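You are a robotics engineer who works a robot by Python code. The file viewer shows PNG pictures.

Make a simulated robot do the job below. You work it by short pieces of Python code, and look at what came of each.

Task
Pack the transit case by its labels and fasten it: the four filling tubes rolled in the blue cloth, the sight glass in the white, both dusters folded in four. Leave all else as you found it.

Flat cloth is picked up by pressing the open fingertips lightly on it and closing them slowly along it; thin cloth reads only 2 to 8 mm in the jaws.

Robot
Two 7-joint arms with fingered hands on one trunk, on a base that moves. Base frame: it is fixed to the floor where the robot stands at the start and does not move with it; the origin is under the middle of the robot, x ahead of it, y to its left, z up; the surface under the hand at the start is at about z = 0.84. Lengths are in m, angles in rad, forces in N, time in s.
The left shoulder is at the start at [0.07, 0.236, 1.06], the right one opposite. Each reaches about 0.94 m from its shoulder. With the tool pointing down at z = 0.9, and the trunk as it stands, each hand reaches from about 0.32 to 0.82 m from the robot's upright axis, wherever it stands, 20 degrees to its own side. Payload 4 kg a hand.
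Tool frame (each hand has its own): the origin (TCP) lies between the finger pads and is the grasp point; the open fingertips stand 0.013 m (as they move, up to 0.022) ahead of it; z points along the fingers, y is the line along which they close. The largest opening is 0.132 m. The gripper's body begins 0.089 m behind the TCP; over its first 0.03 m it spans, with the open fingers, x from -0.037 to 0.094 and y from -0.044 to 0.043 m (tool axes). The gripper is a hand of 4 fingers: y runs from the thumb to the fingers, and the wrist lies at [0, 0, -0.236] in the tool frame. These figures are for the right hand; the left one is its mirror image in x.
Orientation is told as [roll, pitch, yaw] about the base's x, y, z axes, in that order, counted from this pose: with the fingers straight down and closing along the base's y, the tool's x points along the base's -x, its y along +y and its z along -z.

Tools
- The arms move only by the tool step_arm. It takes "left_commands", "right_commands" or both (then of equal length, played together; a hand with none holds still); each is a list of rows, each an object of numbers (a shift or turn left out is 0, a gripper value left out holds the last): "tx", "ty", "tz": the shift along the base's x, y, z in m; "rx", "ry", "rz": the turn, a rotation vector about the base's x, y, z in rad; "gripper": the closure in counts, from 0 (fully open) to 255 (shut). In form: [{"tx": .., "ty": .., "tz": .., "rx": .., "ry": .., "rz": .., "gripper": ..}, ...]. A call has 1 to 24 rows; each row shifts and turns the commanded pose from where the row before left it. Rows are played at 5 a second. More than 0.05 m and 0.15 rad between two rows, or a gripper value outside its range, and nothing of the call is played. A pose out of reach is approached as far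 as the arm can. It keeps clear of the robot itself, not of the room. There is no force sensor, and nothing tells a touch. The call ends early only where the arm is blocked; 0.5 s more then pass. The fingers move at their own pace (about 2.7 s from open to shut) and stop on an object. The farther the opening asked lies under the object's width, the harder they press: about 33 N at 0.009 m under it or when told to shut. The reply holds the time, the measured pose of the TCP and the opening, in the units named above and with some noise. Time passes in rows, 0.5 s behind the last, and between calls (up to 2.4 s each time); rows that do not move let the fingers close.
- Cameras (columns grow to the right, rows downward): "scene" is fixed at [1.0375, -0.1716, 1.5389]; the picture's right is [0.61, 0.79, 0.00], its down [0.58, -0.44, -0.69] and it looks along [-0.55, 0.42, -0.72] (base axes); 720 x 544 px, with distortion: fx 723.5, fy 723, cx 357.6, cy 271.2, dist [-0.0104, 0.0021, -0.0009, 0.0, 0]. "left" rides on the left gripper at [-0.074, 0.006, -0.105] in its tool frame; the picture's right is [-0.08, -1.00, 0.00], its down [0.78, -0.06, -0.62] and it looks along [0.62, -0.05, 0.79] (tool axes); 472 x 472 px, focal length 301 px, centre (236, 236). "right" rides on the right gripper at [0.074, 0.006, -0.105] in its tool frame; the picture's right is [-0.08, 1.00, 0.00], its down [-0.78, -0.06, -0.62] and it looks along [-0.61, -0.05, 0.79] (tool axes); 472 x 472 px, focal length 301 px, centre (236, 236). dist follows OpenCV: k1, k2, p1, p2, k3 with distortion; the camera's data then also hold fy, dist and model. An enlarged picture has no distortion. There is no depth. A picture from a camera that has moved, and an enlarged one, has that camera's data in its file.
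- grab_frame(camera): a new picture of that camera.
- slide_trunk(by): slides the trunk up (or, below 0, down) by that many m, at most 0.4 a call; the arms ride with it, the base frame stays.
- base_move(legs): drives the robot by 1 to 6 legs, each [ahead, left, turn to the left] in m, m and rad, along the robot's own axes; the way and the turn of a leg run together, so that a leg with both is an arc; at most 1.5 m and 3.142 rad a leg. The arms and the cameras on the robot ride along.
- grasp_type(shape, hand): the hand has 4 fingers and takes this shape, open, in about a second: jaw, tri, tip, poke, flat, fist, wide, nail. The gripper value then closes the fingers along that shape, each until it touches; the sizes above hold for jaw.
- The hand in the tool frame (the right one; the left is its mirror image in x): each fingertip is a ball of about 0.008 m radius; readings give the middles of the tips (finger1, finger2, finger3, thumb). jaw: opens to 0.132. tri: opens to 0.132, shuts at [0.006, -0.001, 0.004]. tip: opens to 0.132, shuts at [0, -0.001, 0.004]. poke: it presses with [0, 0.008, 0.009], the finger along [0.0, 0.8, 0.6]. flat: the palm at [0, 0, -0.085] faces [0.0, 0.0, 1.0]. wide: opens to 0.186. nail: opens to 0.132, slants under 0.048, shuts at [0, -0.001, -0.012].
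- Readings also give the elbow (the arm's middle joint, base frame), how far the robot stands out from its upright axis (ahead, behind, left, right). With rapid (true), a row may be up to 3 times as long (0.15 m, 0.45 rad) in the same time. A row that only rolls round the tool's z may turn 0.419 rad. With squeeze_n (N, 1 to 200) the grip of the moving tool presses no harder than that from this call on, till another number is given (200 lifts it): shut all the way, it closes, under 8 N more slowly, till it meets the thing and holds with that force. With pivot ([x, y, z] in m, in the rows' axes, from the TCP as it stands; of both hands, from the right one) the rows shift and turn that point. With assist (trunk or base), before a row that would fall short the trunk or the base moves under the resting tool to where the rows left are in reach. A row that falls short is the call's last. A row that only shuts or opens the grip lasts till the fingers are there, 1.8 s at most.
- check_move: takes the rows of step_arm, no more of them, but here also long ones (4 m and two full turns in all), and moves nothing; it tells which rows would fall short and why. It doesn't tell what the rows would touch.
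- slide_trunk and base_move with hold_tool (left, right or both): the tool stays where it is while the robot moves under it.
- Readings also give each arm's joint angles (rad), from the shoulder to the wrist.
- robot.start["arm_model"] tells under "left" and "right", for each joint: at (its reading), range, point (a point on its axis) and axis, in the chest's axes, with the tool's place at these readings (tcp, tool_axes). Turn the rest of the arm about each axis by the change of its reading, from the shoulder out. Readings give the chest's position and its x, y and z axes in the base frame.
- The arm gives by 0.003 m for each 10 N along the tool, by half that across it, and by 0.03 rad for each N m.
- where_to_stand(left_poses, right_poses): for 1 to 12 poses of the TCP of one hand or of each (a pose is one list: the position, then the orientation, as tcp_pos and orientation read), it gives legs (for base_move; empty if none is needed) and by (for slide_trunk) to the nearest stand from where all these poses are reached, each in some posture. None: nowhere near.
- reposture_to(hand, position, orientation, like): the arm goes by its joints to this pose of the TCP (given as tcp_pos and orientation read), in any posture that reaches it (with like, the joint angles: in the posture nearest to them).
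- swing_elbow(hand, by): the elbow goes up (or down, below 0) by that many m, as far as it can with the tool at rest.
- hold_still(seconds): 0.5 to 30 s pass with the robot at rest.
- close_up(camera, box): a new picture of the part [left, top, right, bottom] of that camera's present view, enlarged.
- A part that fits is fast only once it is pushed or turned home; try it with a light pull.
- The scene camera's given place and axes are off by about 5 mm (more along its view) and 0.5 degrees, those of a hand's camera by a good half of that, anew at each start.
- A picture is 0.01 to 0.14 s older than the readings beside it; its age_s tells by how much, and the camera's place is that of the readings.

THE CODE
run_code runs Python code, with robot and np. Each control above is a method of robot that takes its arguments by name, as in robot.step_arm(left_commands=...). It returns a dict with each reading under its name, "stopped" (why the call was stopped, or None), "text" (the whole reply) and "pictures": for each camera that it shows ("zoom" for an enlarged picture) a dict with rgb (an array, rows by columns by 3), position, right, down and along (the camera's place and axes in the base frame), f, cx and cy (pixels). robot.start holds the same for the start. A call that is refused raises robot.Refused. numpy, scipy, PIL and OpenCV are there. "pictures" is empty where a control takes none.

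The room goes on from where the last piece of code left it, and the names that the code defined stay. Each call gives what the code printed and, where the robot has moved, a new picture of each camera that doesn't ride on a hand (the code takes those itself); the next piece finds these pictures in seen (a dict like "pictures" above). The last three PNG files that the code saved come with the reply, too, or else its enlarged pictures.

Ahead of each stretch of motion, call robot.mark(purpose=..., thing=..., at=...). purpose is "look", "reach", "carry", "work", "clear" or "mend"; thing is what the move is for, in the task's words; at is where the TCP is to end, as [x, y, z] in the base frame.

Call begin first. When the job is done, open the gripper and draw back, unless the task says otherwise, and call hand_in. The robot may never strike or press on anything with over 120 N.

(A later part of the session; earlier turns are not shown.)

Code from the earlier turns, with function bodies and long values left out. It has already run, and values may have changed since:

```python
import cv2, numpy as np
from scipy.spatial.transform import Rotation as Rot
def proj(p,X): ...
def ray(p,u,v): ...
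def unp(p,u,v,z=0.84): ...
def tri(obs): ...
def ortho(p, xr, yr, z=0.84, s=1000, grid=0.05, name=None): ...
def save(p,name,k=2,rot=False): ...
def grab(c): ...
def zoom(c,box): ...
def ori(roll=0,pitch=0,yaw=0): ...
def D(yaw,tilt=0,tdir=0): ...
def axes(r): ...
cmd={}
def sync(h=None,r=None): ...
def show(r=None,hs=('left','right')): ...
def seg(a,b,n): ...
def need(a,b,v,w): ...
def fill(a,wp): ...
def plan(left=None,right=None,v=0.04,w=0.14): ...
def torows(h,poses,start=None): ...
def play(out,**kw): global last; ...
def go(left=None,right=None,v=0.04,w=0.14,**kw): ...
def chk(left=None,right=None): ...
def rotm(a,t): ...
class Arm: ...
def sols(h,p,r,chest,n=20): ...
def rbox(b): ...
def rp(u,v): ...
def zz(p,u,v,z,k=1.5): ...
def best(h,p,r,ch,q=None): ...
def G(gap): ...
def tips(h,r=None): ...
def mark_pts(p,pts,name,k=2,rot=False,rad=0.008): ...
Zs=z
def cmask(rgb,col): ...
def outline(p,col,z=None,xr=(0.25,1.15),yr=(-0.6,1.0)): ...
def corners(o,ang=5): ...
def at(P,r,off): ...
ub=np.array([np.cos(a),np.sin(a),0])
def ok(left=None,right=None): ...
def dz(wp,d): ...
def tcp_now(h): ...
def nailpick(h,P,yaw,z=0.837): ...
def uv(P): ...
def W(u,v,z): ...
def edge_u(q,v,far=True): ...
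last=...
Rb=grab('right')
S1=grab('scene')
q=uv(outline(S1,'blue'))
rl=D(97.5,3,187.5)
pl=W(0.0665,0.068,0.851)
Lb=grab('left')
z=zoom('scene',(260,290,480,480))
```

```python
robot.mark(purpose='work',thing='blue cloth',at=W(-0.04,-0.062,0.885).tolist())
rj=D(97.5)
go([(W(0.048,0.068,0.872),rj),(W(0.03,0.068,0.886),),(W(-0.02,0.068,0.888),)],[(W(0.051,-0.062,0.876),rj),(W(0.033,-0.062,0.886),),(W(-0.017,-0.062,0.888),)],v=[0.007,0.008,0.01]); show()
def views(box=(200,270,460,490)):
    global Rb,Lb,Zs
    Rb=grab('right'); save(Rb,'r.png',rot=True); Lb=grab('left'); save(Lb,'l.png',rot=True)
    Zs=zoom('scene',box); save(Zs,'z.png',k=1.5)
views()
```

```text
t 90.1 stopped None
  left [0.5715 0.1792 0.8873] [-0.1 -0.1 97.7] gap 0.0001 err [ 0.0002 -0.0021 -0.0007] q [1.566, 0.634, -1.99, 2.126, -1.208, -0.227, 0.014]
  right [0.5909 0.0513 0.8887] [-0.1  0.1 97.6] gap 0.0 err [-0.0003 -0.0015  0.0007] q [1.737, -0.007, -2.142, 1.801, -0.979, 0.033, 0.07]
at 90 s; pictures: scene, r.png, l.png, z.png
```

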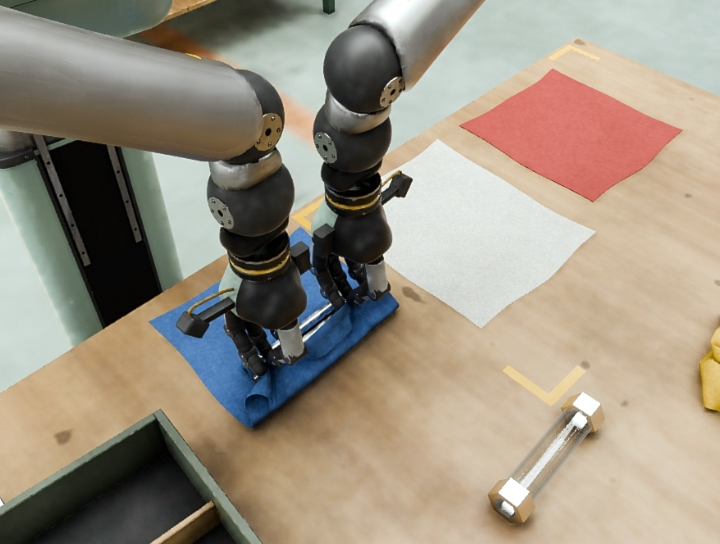

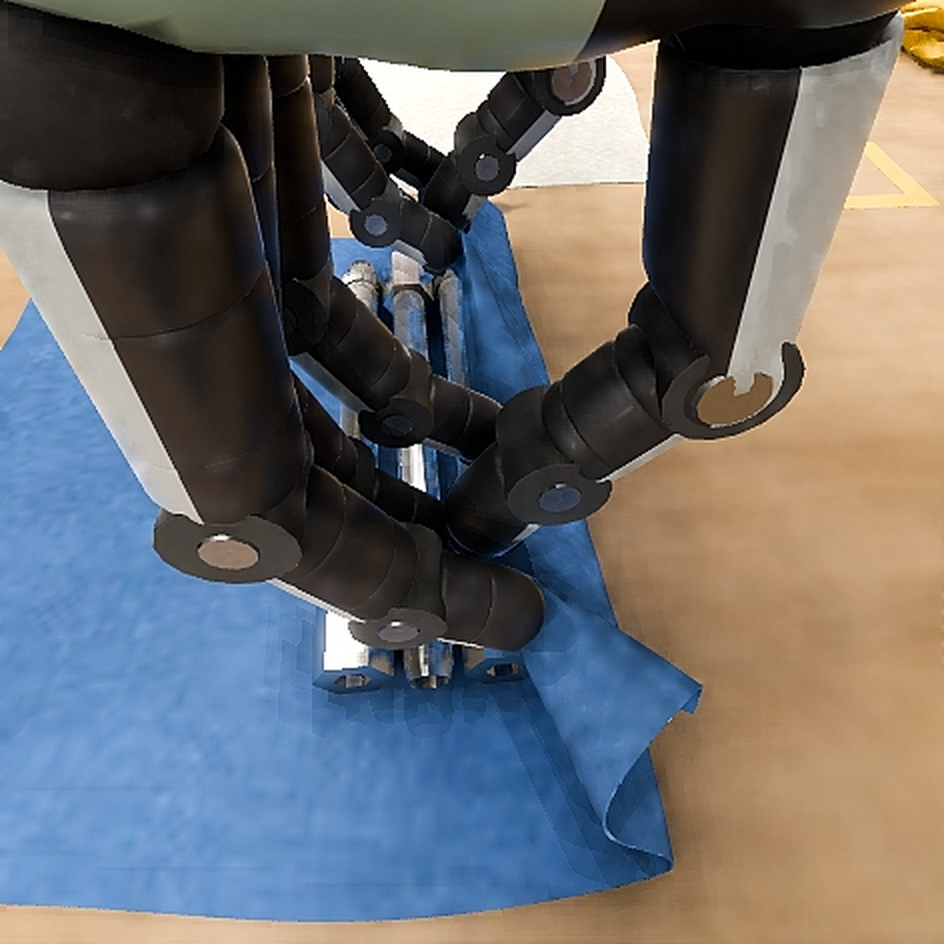

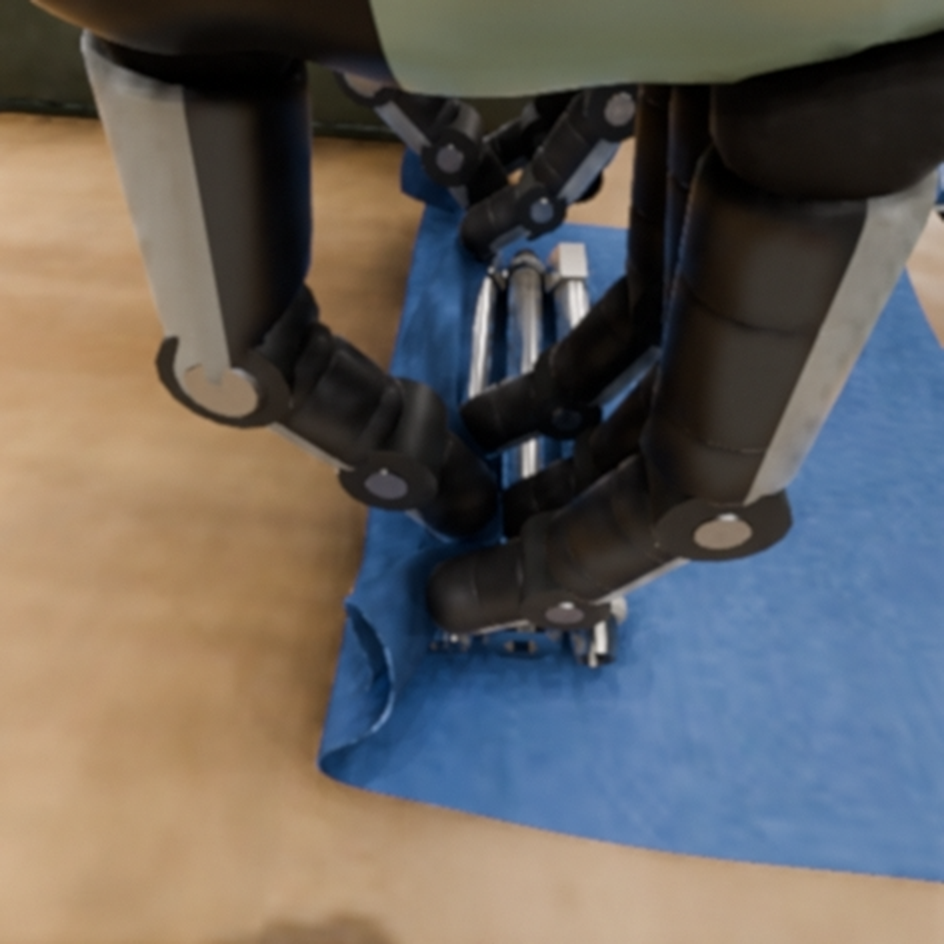

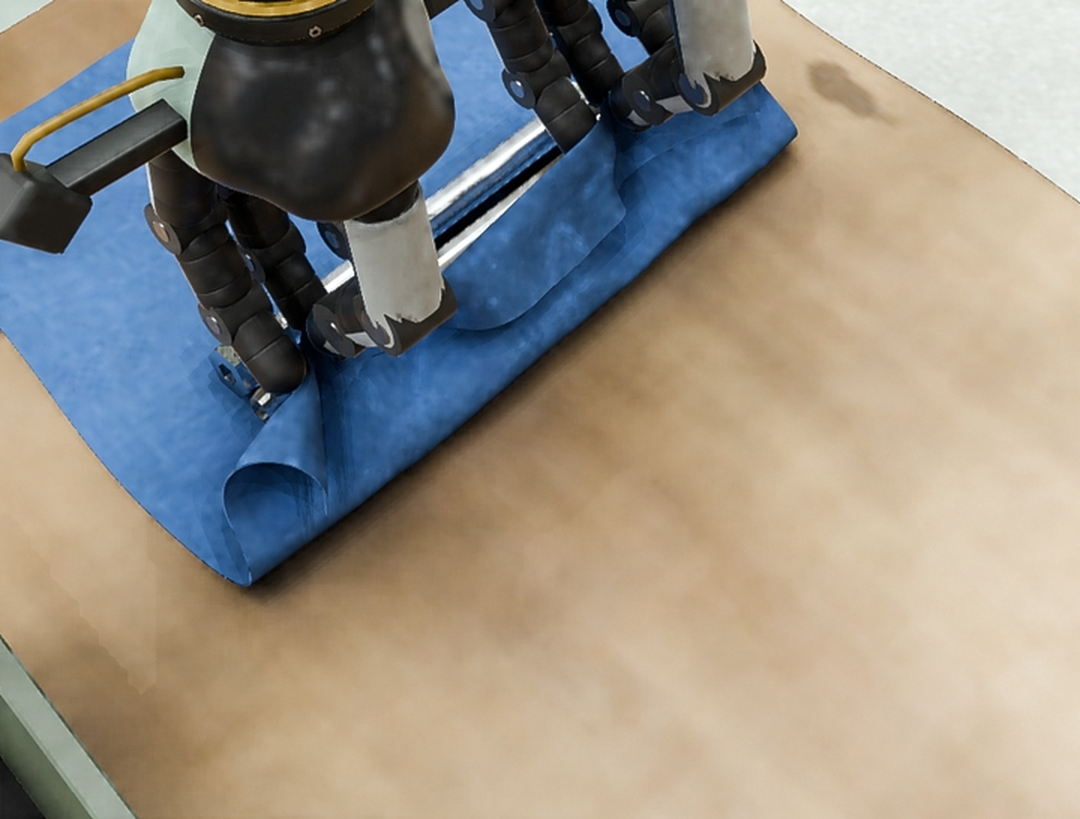

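```python
print('near tube hex',uv(unp(Rb,*rp(352,680),0.848)),'2nd',uv(unp(Rb,*rp(430,682),0.848)),'3rd',uv(unp(Rb,*rp(505,670),0.848)))
print('fold',[uv(unp(Rb,*rp(u,v),0.85)) for u,v in((672,865),(610,600),(520,290))])
print('left cam near tube',uv(unp(Lb,*rp(597,655),0.848)),uv(unp(Lb,*rp(522,648),0.848)),uv(unp(Lb,*rp(450,645),0.848)))
S1=grab('scene'); print('near corner',uv(unp(S1,149.5,321,0.839)))
for h in ('left','right'): print(h,np.c_[uv(tips(h)),tips(h)[:,2]])
z=zoom('right',rbox((280,500,740,940))); save(z,'r.png',rot=True)
```

```text
near tube hex [-0.0474 -0.0857] 2nd [-0.0286 -0.0876] 3rd [-0.0102 -0.086 ]
fold [array([ 0.0188, -0.1286]), array([ 0.0189, -0.0705]), array([0.0123, 0.0646])]
left cam near tube [-0.0516  0.0831] [-0.0333  0.0828] [-0.0155  0.0834]
near corner [-0.1988 -0.1187]
left [[-0.0202  0.0893  0.8855]
 [-0.0321  0.0662  0.8814]
 [-0.0211  0.0428  0.8847]
 [-0.016   0.0663  0.8869]]
right [[-0.0148 -0.086   0.889 ]
 [-0.0304 -0.0635  0.8813]
 [-0.0155 -0.0399  0.8868]
 [-0.0149 -0.0637  0.8874]]
at 90 s; pictures: r.png
```

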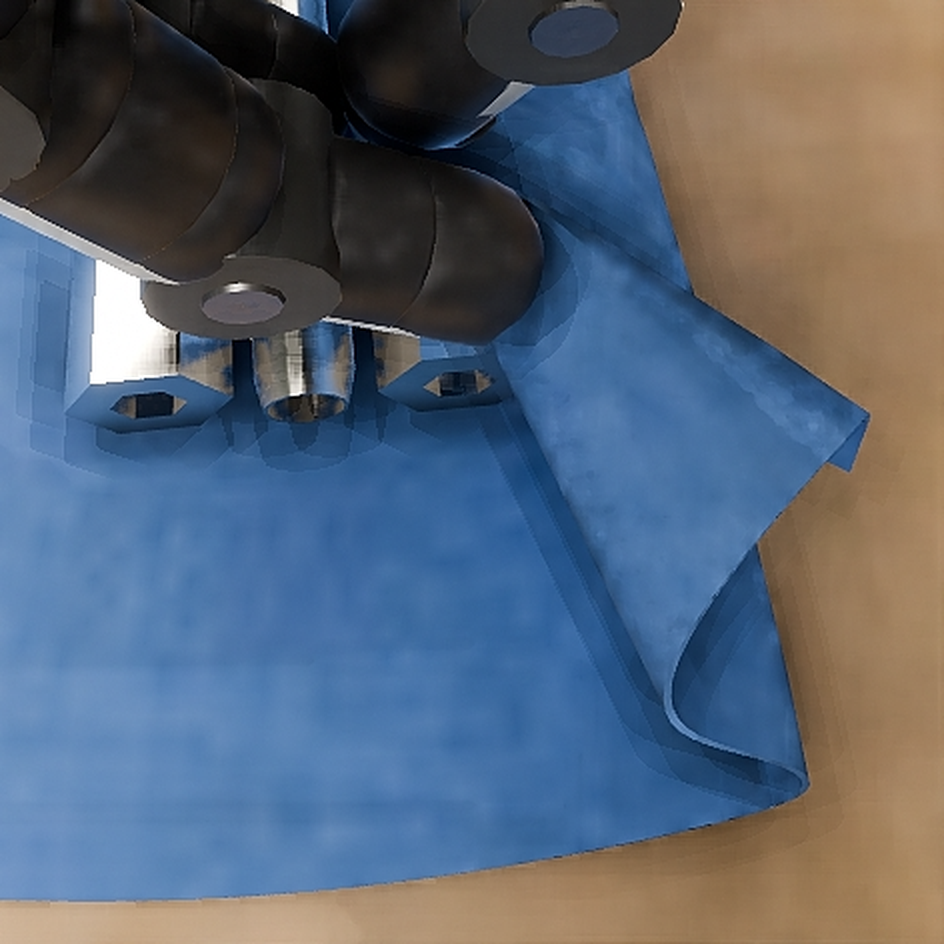

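```python
rf=D(97.5,12,7.5)
wl=[(W(-0.06,0.068,0.886),D(97.5,5,7.5)),(W(-0.088,0.068,0.875),rf)]; wr=[(W(-0.058,-0.062,0.886),D(97.5,5,7.5)),(W(-0.086,-0.062,0.875),rf)]
k=ok(wl,wr); print(k)
if k is True:
    robot.mark(purpose='work',thing='blue cloth',at=wr[-1][0].tolist())
    go(wl,wr,v=0.009); show(); views((150,230,410,450))
    for h in ('left','right'): print(h,np.c_[uv(tips(h)),tips(h)[:,2]])
```

```text
True
t 92.4 stopped None
  left [0.5058 0.1706 0.8737] [-12.2   0.2  97.6] gap 0.0001 err [ 0.0019 -0.0018 -0.0013] q [1.513, 0.482, -2.128, 2.389, -1.283, -0.651, 0.445]
  right [0.5231 0.0434 0.876 ] [-12.1  -0.1  97.6] gap 0.0 err [ 0.0003 -0.0004  0.001 ] q [1.698, -0.101, -2.169, 2.089, -1.054, -0.368, 0.417]
left [[-0.0861  0.0893  0.8718]
 [-0.0968  0.0663  0.8654]
 [-0.0868  0.0428  0.871 ]
 [-0.0822  0.0663  0.8742]]
right [[-0.0832 -0.085   0.8768]
 [-0.0968 -0.0625  0.8661]
 [-0.0834 -0.0388  0.8746]
 [-0.083  -0.0626  0.8753]]
at 93 s; pictures: scene, r.png, l.png, z.png
```

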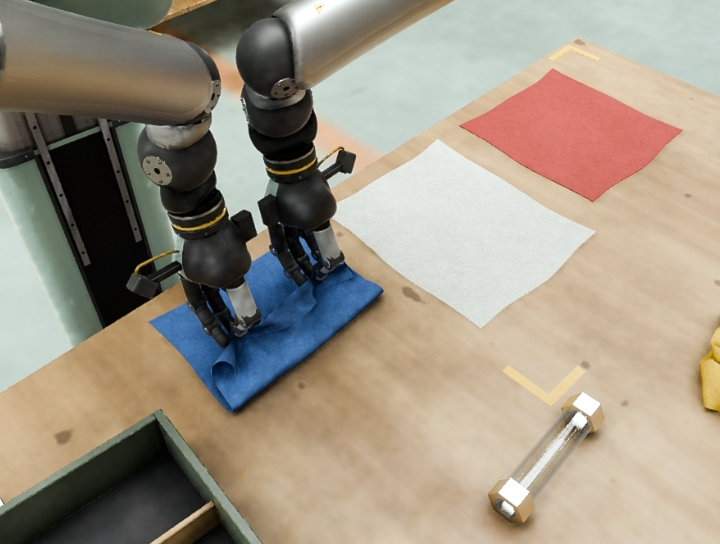

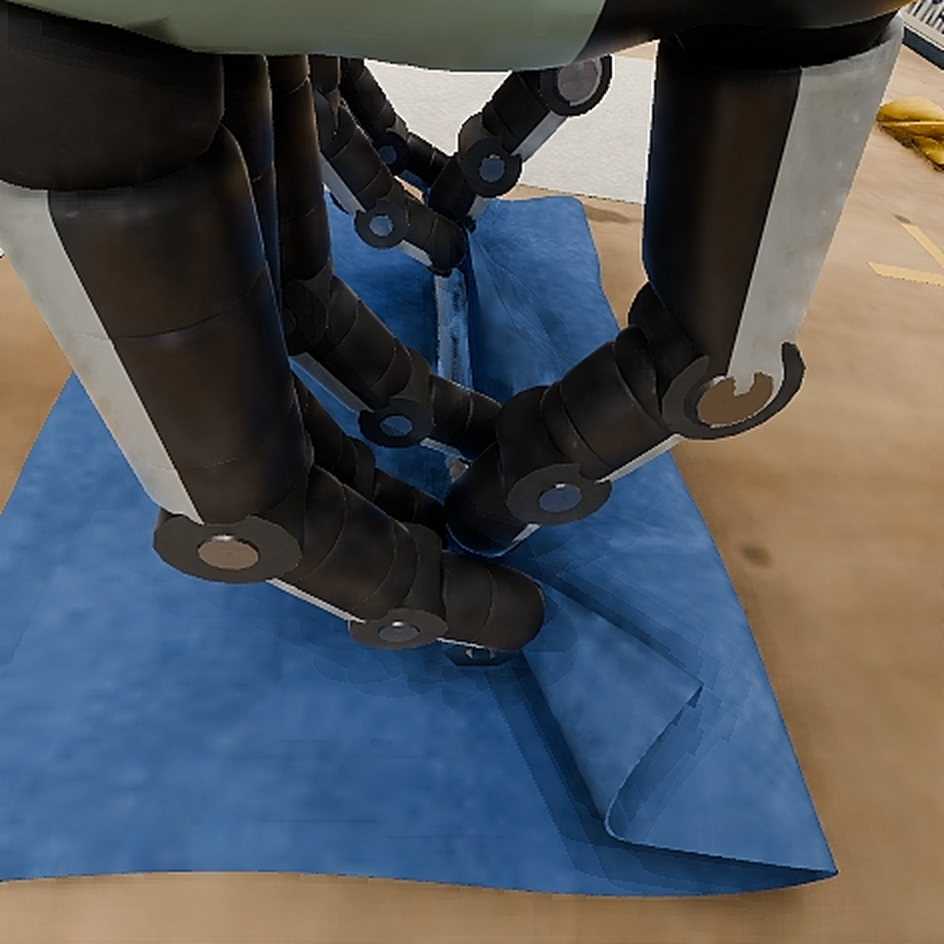

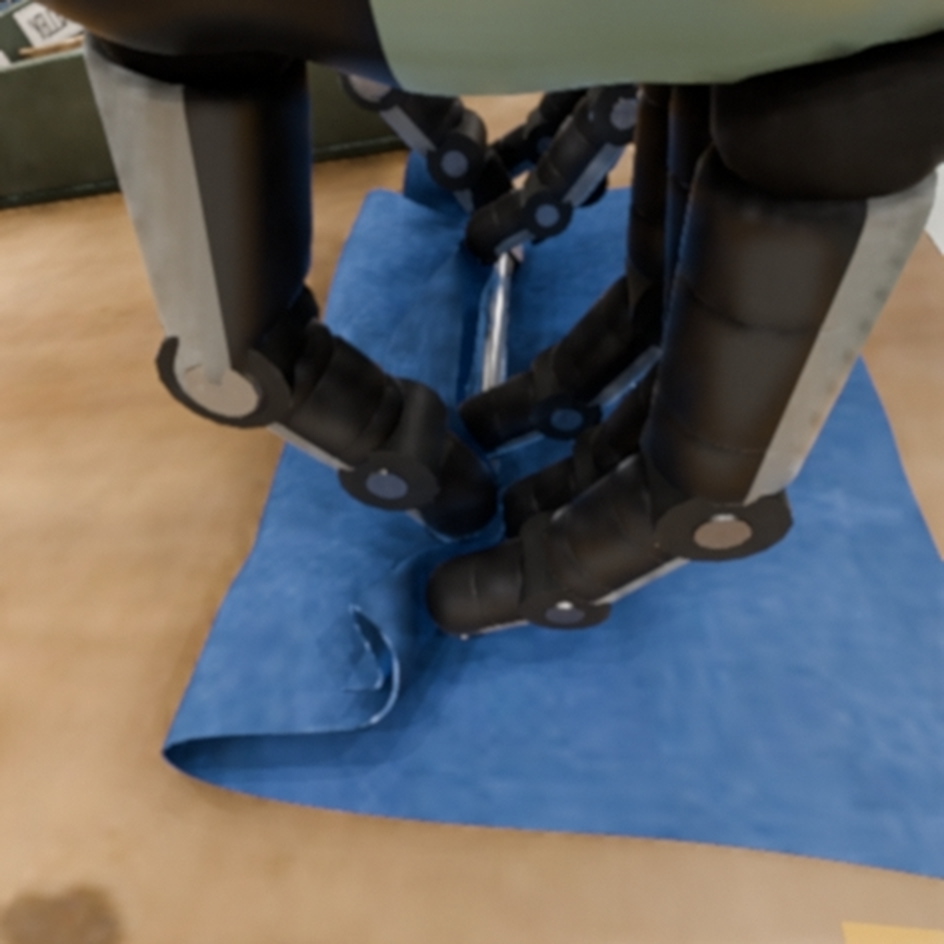

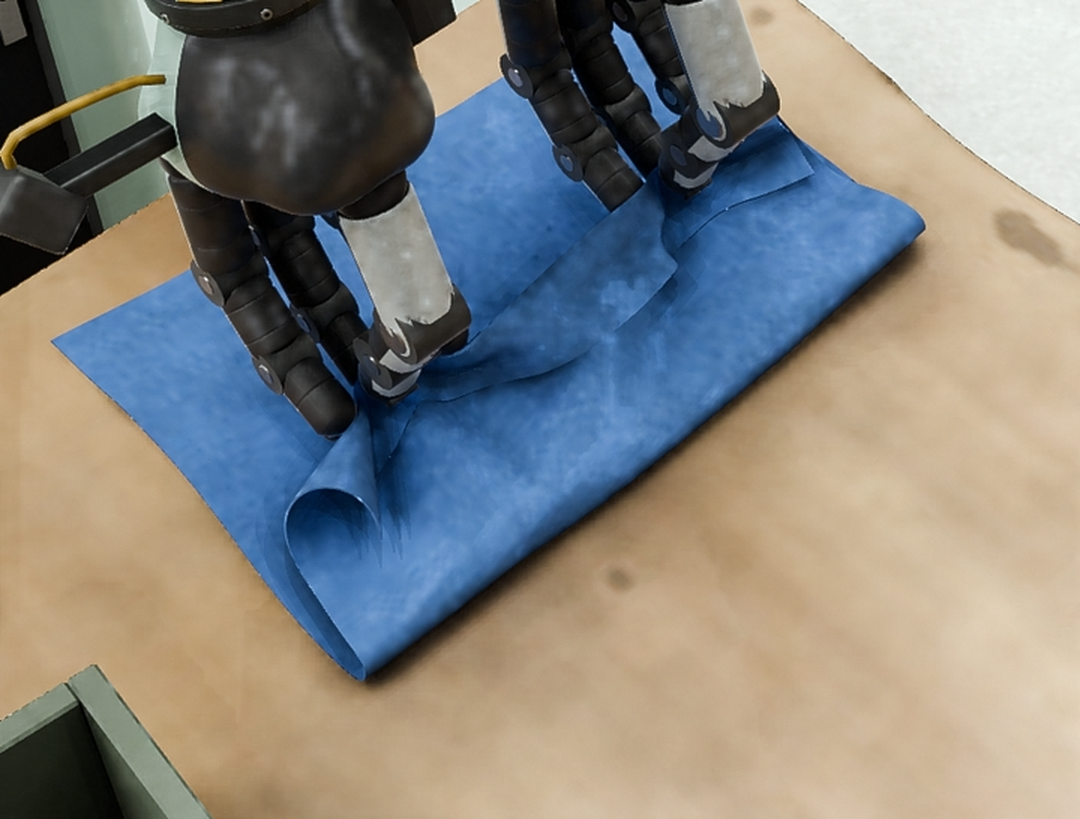

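```python
print('near tube',uv(unp(Rb,*rp(480,655),0.848)),uv(unp(Rb,*rp(452,330),0.848)),'fold',[uv(unp(Rb,*rp(u,v),0.848)) for u,v in((837,875),(710,540),(600,270))])
robot.mark(purpose='work',thing='blue cloth',at=W(-0.07,-0.058,0.915).tolist())
wl=[(W(-0.096,0.068,0.878),None,G(0.022)),(W(-0.095,0.066,0.895),None,G(0.045)),(W(-0.07,0.06,0.915),D(97.5),G(0.085))]
wr=[(W(-0.094,-0.062,0.878),None,G(0.022)),(W(-0.093,-0.061,0.895),None,G(0.045)),(W(-0.07,-0.06,0.915),D(97.5),G(0.085))]
go(wl,wr,v=[0.003,0.006,0.008]); show(); views((150,230,410,450))
```

```text
near tube [-0.0798 -0.0866] [-0.0799  0.0288] fold [array([-0.0085, -0.1325]), array([-0.009 , -0.0521]), array([-0.0136,  0.0808])]
t 94.7 stopped None
  left [0.5034 0.1703 0.8846] [-12.1   0.3  97.6] gap 0.0332 err [-0.0194  0.0035 -0.0304] q [1.419, 0.527, -1.986, 2.412, -1.433, -0.646, 0.471]
  right [0.5161 0.0419 0.8939] [-12.1   0.1  97.6] gap 0.0291 err [-0.0223 -0.006  -0.0211] q [1.735, -0.096, -2.129, 2.138, -1.089, -0.344, 0.463]
at 95 s; pictures: scene, r.png, l.png, z.png
```

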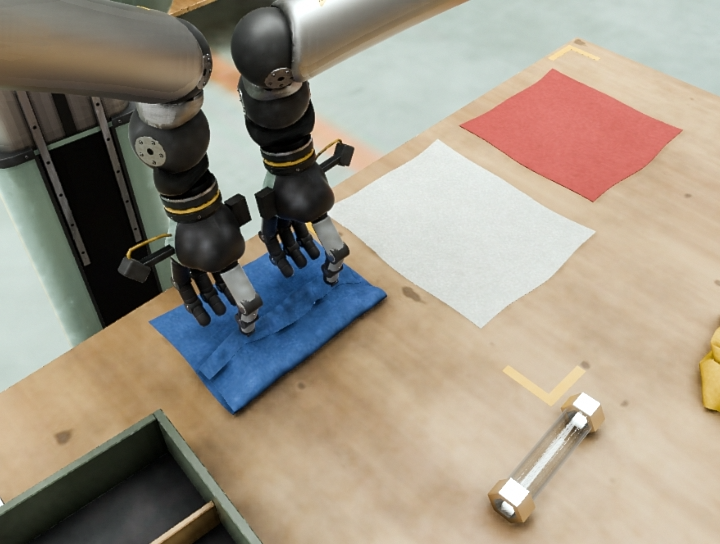

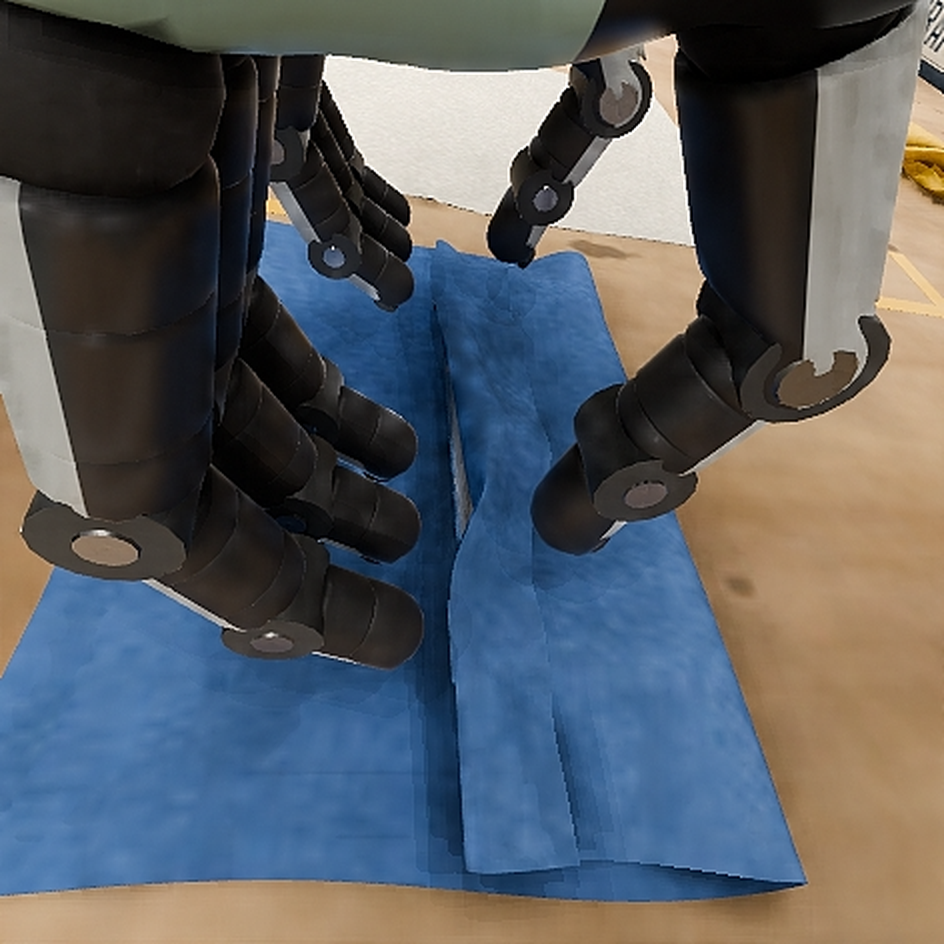

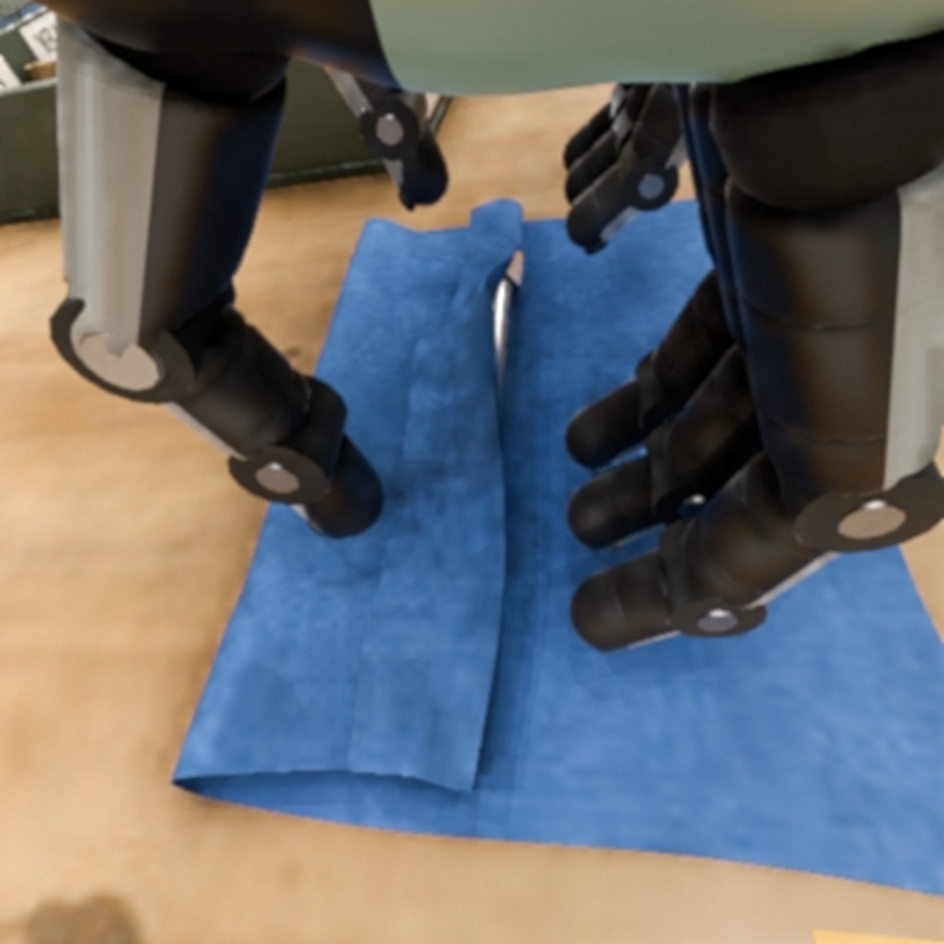

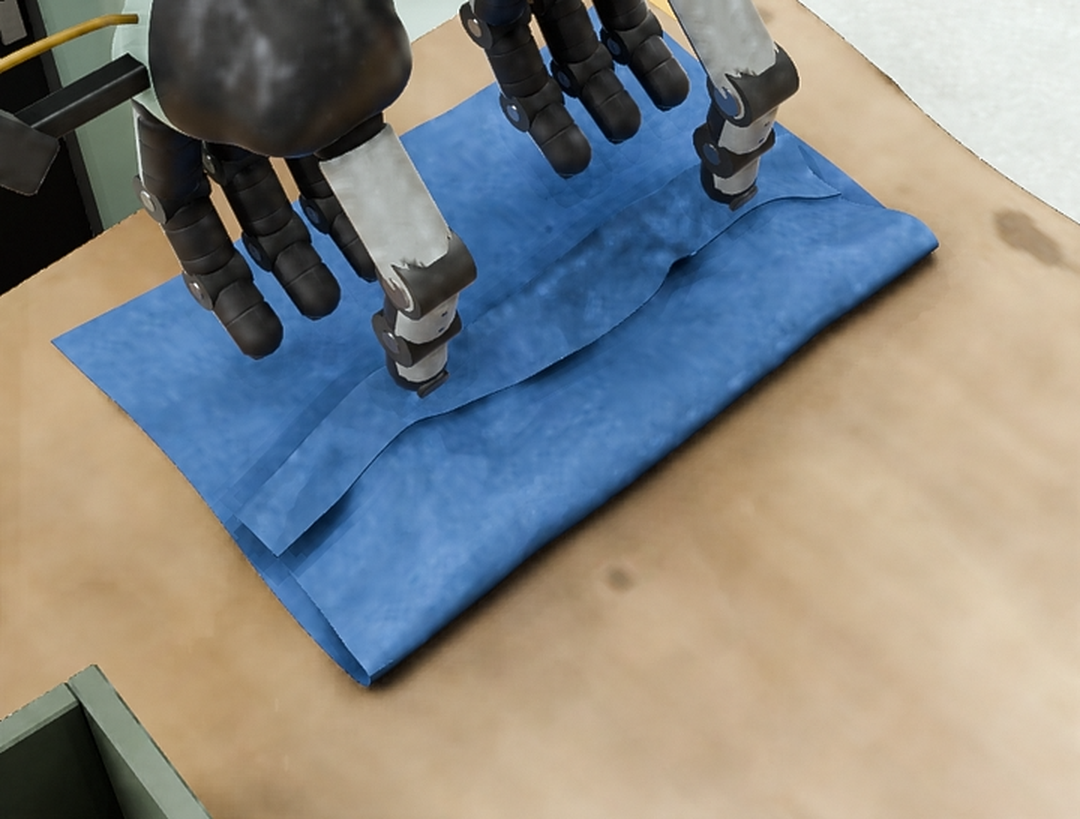

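```python
print(last['text'][:600])
sync(); cmd['left'][2]=G(0.0332); cmd['right'][2]=G(0.0291)
def play(out,**kw):
    global last
    n=len(next(iter(out.values()))); nch=int(np.ceil(n/24)); sz=int(np.ceil(n/nch))
    for i in range(0,n,sz):
        args={h+'_commands':torows(h,out[h][i:i+sz]) for h in out}
        r=robot.step_arm(**args,**kw); last=r
        for h in out: cmd[h]=list(out[h][i:i+sz][-1])
        if r['stopped'] or 'short' in r['text']:
            print('STOPPED',r['stopped']); print([l for l in r['text'].split('\n') if 'short' in l or 'stop' in l or 'block' in l])
            for h in out: sync(h)
            show(); raise RuntimeError('stopped')
    return r
def margin_at(h,p,r,base,zc,q=None):
    Rb_=Rot.from_euler('z',base[2]); pl=Rb_.inv().apply(np.array(p)-[base[0],base[1],0])
    return best(h,pl,Rb_.inv()*r,np.array([0,0,zc]),q)
def TL(t): return D(97.5,t,7.5)
for zc in (1.32,1.38):
  for bx in (0.06,0.02,-0.02,-0.06):
    base=(bx,0.107-(0.53-bx)*np.tan(np.radians(7.5)),np.radians(7.5))
    row=[]
    for u_,t in ((-0.04,0),(-0.05,-22),(-0.05,45),(-0.11,-22),(-0.11,45),(-0.17,-22),(-0.17,45)):
        row.append(min(margin_at('right',W(u_,-0.058,z_),TL(t),base,zc)[1] for z_ in (0.86,0.89)))
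    print(zc,np.round(base,3),np.round(row,2))
```

```text
clock: 94.7
left_tcp_pos: [0.5034, 0.1703, 0.8846]
left_orientation: [-0.211, 0.006, 1.704]
left_finger_gap: 0.0332
left_shape: jaw
left_fingertips: [[-0.0227, 0.0251, 0.0052], [0.0001, 0.0259, 0.0047], [0.0233, 0.0258, 0.0051], [-0.0001, -0.0262, 0.0035]]
left_joint angles: [1.419, 0.527, -1.986, 2.412, -1.433, -0.646, 0.471]
left_elbow: [0.5567, 0.4073, 1.2618]
left hand out of reach, approached as far as the arm can: row 6 (row 6: the arm would meet the other arm; short by 0.004 m and 0.0 rad)
right_tcp_pos: [0.5161, 0.0419, 0.8939]
right_orientation: [-0.211, 0.001, 1.704]
right_finger_gap
1.32 [0.06  0.045 0.131] [ 0.29  0.22  0.09  0.27  0.    0.29 -0.02]
1.32 [0.02  0.04  0.131] [0.28 0.21 0.27 0.24 0.02 0.28 0.  ]
1.32 [-0.02   0.035  0.131] [ 0.27 -0.02  0.49  0.21  0.12  0.25  0.01]
1.32 [-0.06   0.029  0.131] [ 0.24 -0.06  0.63  0.05  0.4   0.22  0.09]
1.38 [0.06  0.045 0.131] [ 0.3   0.21  0.47  0.25  0.48  0.28 -0.02]
1.38 [0.02  0.04  0.131] [0.29 0.07 0.52 0.23 0.46 0.27 0.  ]
1.38 [-0.02   0.035  0.131] [ 0.28 -0.04  0.59  0.2   0.49  0.24  0.43]
1.38 [-0.06   0.029  0.131] [ 0.27 -0.09  0.66 -0.02  0.55  0.21  0.47]
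at 95 s; pictures: none, as the robot has not moved
```

```python
robot.mark(purpose='reach',thing='blue cloth with the tubes',at=W(-0.05,-0.065,0.857).tolist())
last=robot.slide_trunk(by=0.055); sync()
last=robot.base_move(legs=[[-0.165,0.022,0.13]],hold_tool='both'); sync(); show(); print(last['robot x, y, heading'],last['chest position'])
print([l for l in last['text'].split('\n') if 'short' in l])
views((150,230,410,450))
ortho(Rb,(0.38,0.62),(-0.05,0.27),z=0.853,s=3000,grid=0.02,name='r.png');
```

```text
t 100.4 stopped None
  left [0.5043 0.1693 0.9395] [-11.9  -0.1  97.5] gap 0.0449 err [0. 0. 0.] q [1.466, 0.387, -1.841, 1.805, -1.255, -0.377, -0.173]
  right [0.5176 0.0407 0.9497] [-11.7  -0.1  97.6] gap 0.0443 err [0. 0. 0.] q [1.785, 0.197, -2.238, 1.852, -0.923, -0.166, 0.026]
[0.0138, 0.0329, 0.128] [0.0211, 0.0343, 1.3748]
[]
at 100 s; pictures: scene, l.png, z.png, r.png
```

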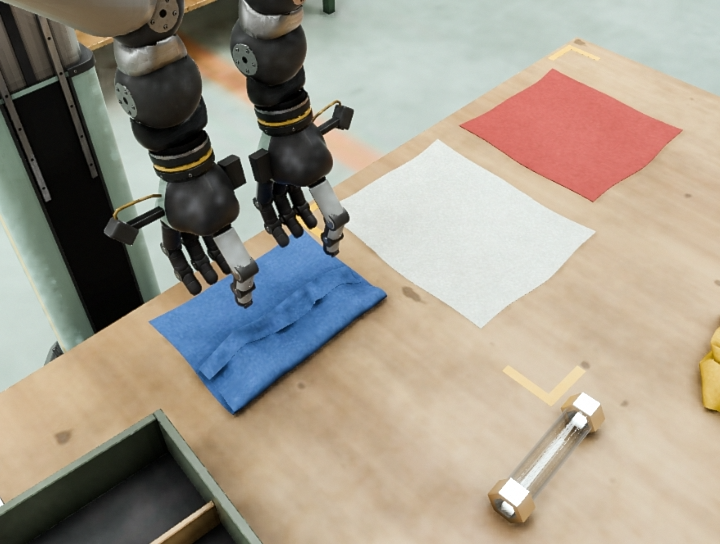

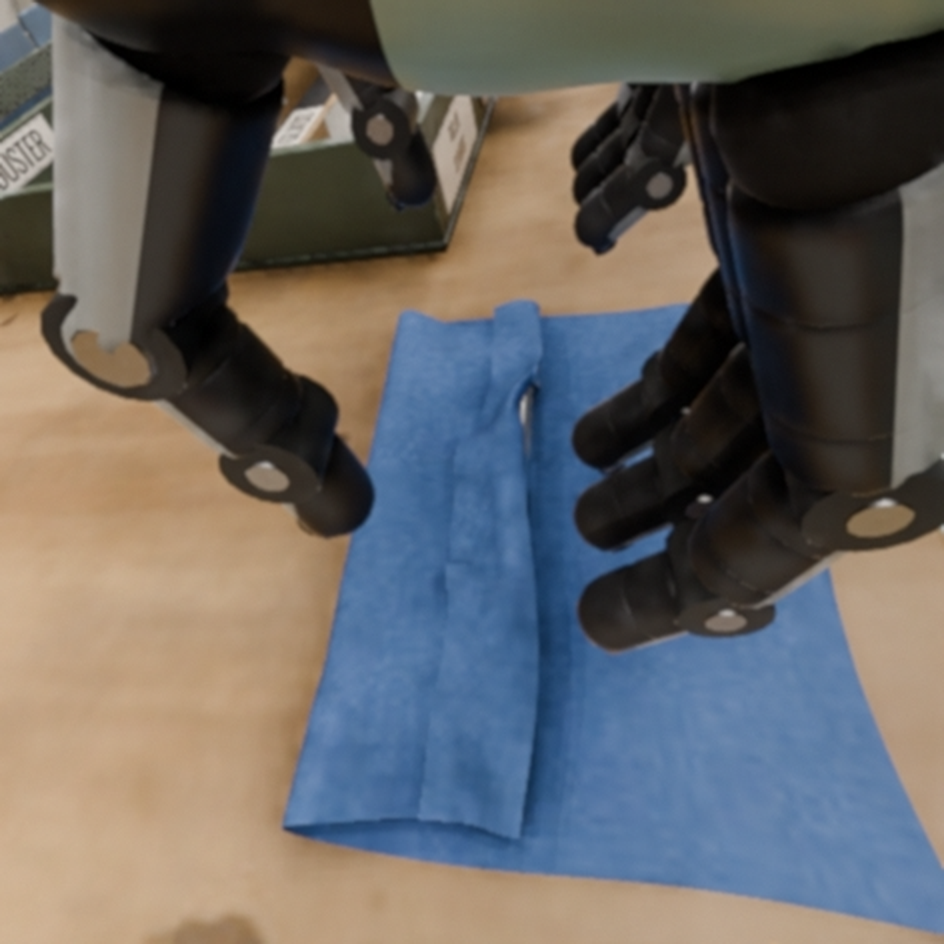

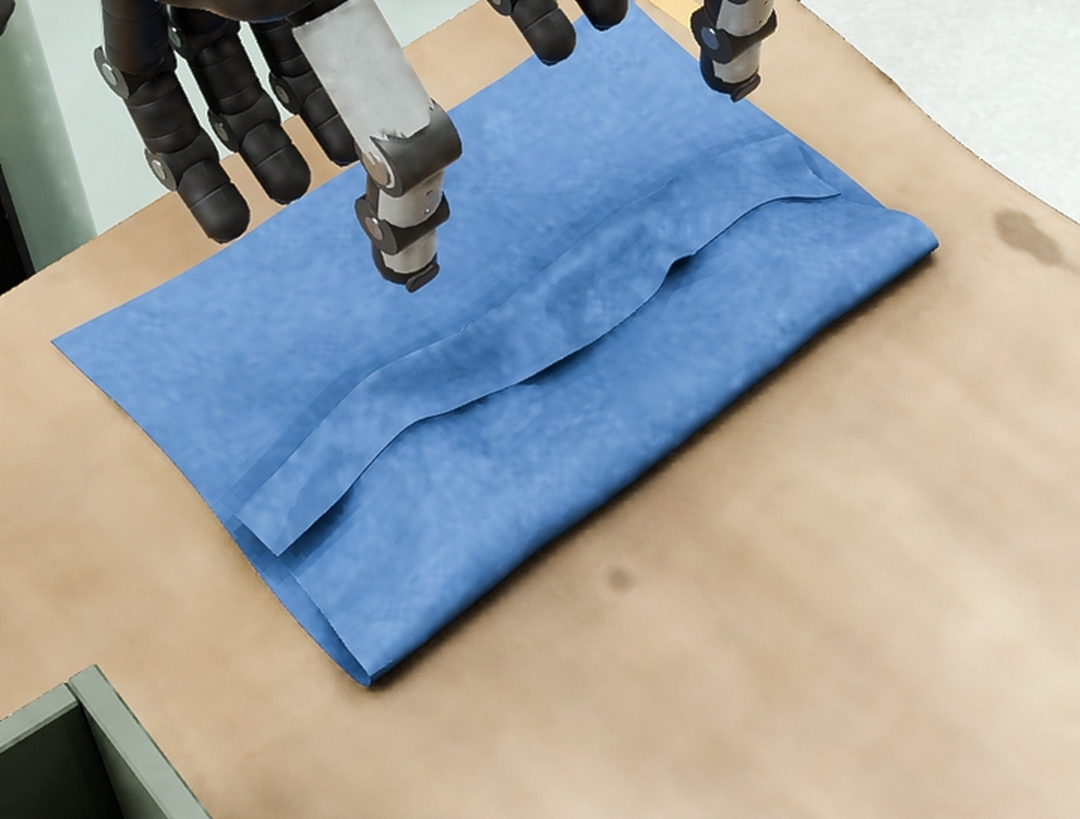

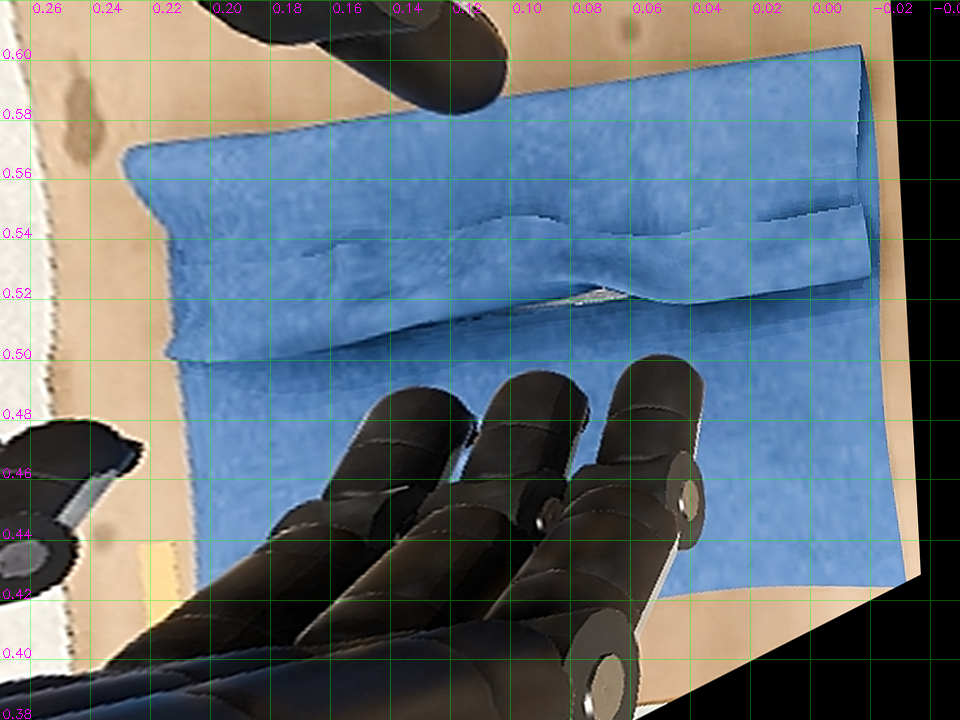

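```python
cmd['left'][2]=cmd['right'][2]=G(0.045)
VV={'left':0.064,'right':-0.066}
def PM(h,u,z,t,gap=None):
    r=TL(t); return (at(W(u,VV[h],z),r,[0,-0.001,0.004]),r,None if gap is None else G(gap))
def both(seq,**kw): return go([PM('left',*s) for s in seq],[PM('right',*s) for s in seq],**kw)
def okb(seq): return ok([PM('left',*s) for s in seq],[PM('right',*s) for s in seq])
def st():
    show()
    for h in ('left','right'): print(h,np.c_[uv(tips(h)),tips(h)[:,2]].round(3).tolist())
seq=[(-0.053,0.895,-2,0.092),(-0.052,0.868,-2),(-0.052,0.854,-2)]
seq2=[(-0.034,0.854,-2,0.040)]
k=okb(seq+seq2+[(-0.05,0.875,42),(-0.05,0.866,-22)]); print(k)
if k is True:
    both(seq,v=[0.012,0.012,0.006]); st()
    Lb=grab('left'); save(Lb,'l0.png',rot=True)
    robot.mark(purpose='work',thing='blue cloth with the tubes',at=W(-0.034,-0.066,0.858).tolist())
    both(seq2,v=0.002,squeeze_n=8); st(); views((150,230,410,450))
```

```text
True
t 103.8 stopped None
  left [0.5393 0.1726 0.8592] [ 1.8 -0.2 97.5] gap 0.088 err [ 0.0001 -0.0005  0.0012] q [1.347, 0.236, -1.878, 1.274, -1.18, -0.086, -0.517]
  right [0.5562 0.0454 0.8595] [ 1.9  0.  97.5] gap 0.0907 err [-0.      0.0012  0.0015] q [1.536, 0.105, -2.243, 1.316, -0.913, 0.154, -0.305]
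left [[-0.107, 0.087, 0.856], [-0.106, 0.063, 0.855], [-0.107, 0.041, 0.856], [0.002, 0.063, 0.854]]
right [[-0.106, -0.088, 0.856], [-0.107, -0.065, 0.856], [-0.105, -0.042, 0.856], [0.002, -0.064, 0.854]]
t 106.1 stopped None
  left [0.5561 0.1757 0.86  ] [ 1.8 -0.2 97.4] gap 0.06 err [-0.001   0.0003  0.002 ] q [1.351, 0.204, -1.883, 1.183, -1.178, -0.047, -0.569]
  right [0.5731 0.0487 0.8571] [ 2.1  0.2 97.6] gap 0.0644 err [-0.001   0.0022 -0.0009] q [1.529, 0.079, -2.251, 1.232, -0.915, 0.199, -0.347]
left [[-0.074, 0.087, 0.856], [-0.075, 0.064, 0.856], [-0.076, 0.041, 0.856], [0.003, 0.064, 0.855]]
right [[-0.077, -0.086, 0.854], [-0.078, -0.063, 0.854], [-0.074, -0.041, 0.853], [0.006, -0.064, 0.851]]
at 108 s; pictures: scene, r.png, l.png, z.png
```

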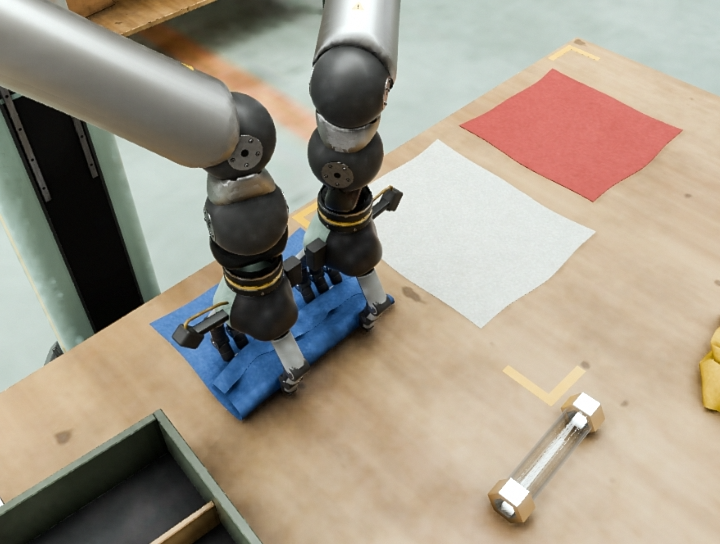

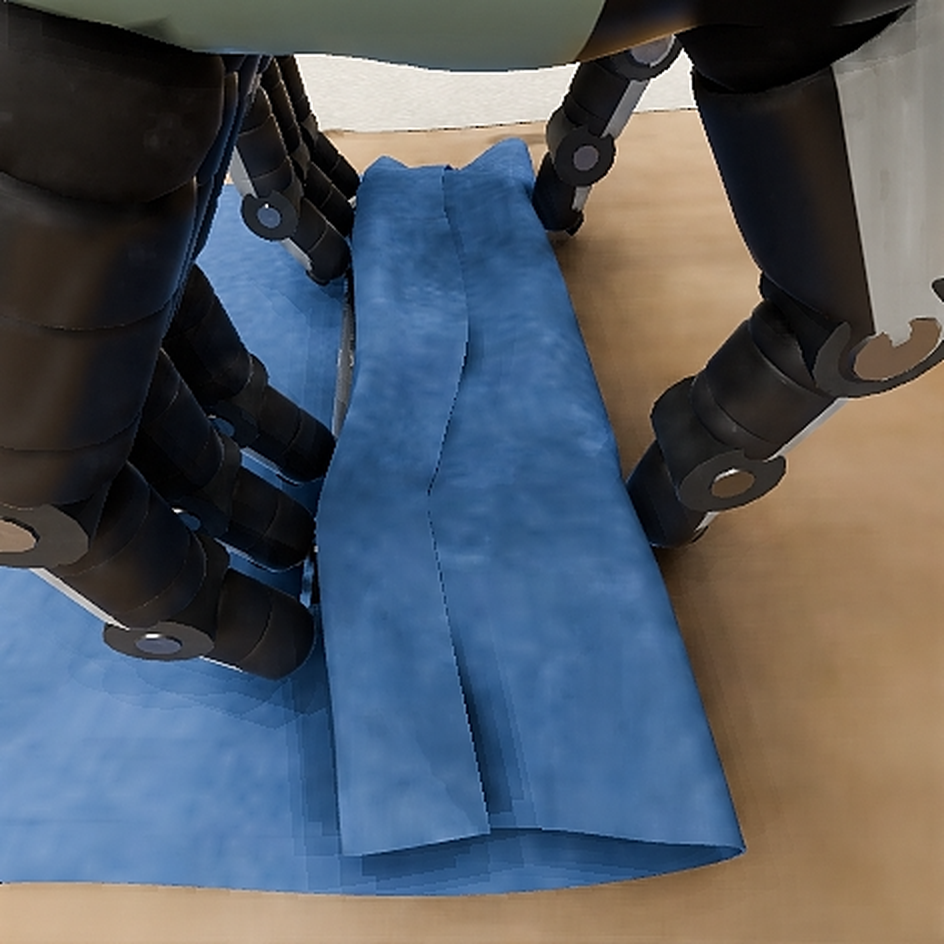

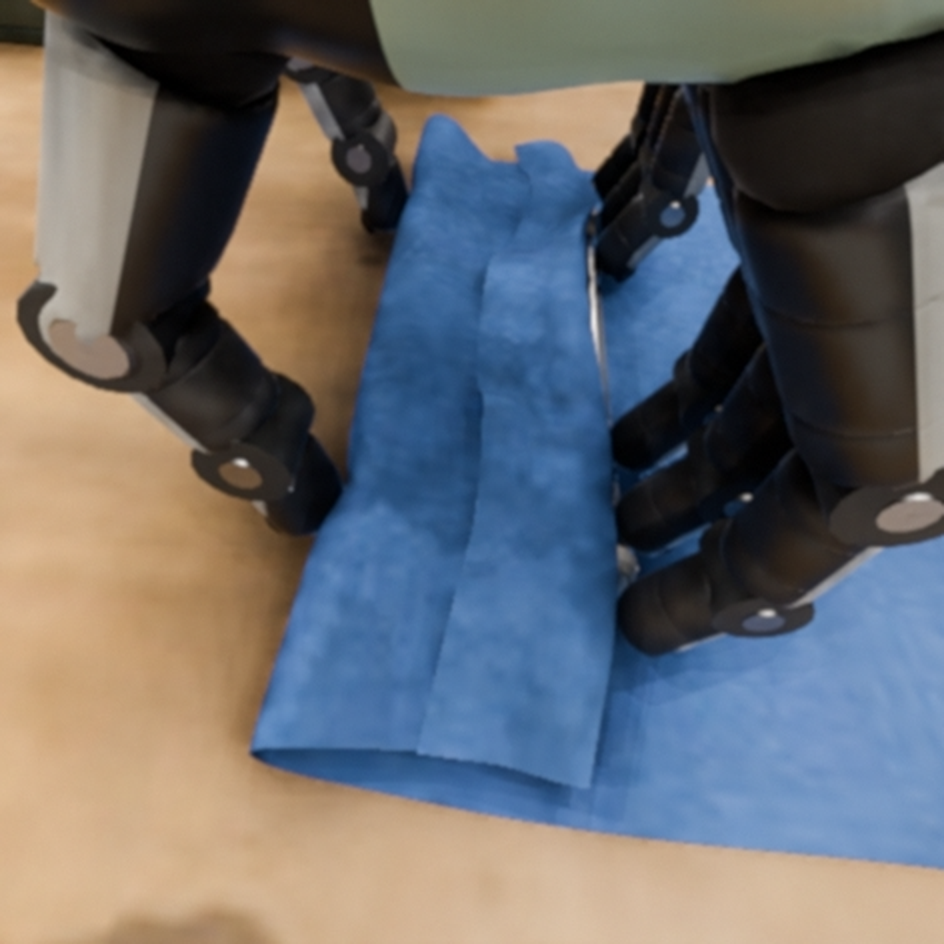

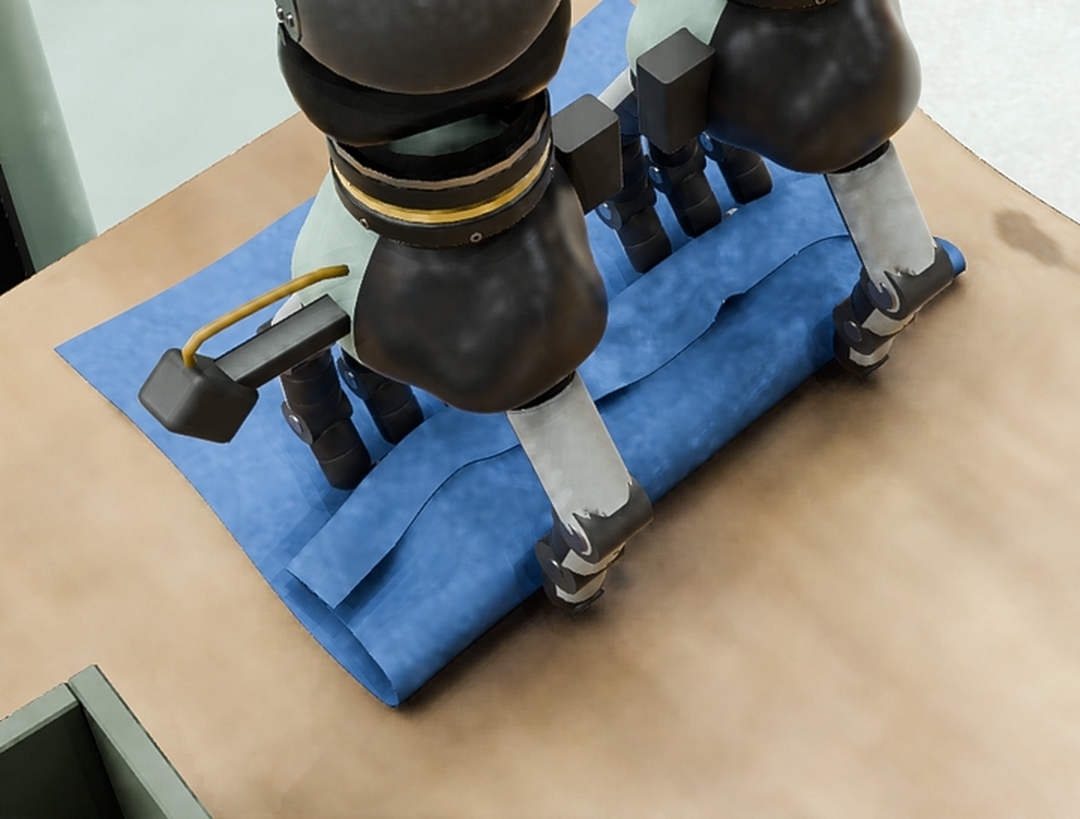

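```python
def arc(uf,zf,half,t): return (uf+half*np.cos(np.radians(t)),zf+half*np.sin(np.radians(t)),t)
seq=[arc(-0.074-0.006*i/4,0.8545,0.039,t) for i,t in enumerate((4,14,24,34,43))]
k=okb(seq); print(k)
if k is True:
    robot.mark(purpose='work',thing='blue cloth with the tubes',at=PM('right',*seq[-1])[0].tolist())
    both(seq,v=0.01,w=0.09,squeeze_n=10); st(); views((150,230,410,450))
```

```text
True
t 112.3 stopped None
  left [0.5381 0.1724 0.8831] [-43.3   0.3  97.6] gap 0.0374 err [ 0.0009 -0.0004 -0.0002] q [1.328, 0.358, -2.114, 1.841, -0.796, -1.122, -0.288]
  right [0.553  0.0469 0.8823] [-43.   -0.2  97.5] gap 0.0402 err [-0.0011  0.003  -0.001 ] q [1.433, 0.195, -2.251, 1.806, -0.88, -1.04, -0.024]
left [[-0.071, 0.086, 0.861], [-0.07, 0.064, 0.859], [-0.07, 0.04, 0.86], [-0.031, 0.064, 0.9]]
right [[-0.074, -0.086, 0.861], [-0.074, -0.064, 0.859], [-0.072, -0.04, 0.86], [-0.035, -0.062, 0.9]]
at 113 s; pictures: scene, r.png, l.png, z.png
```

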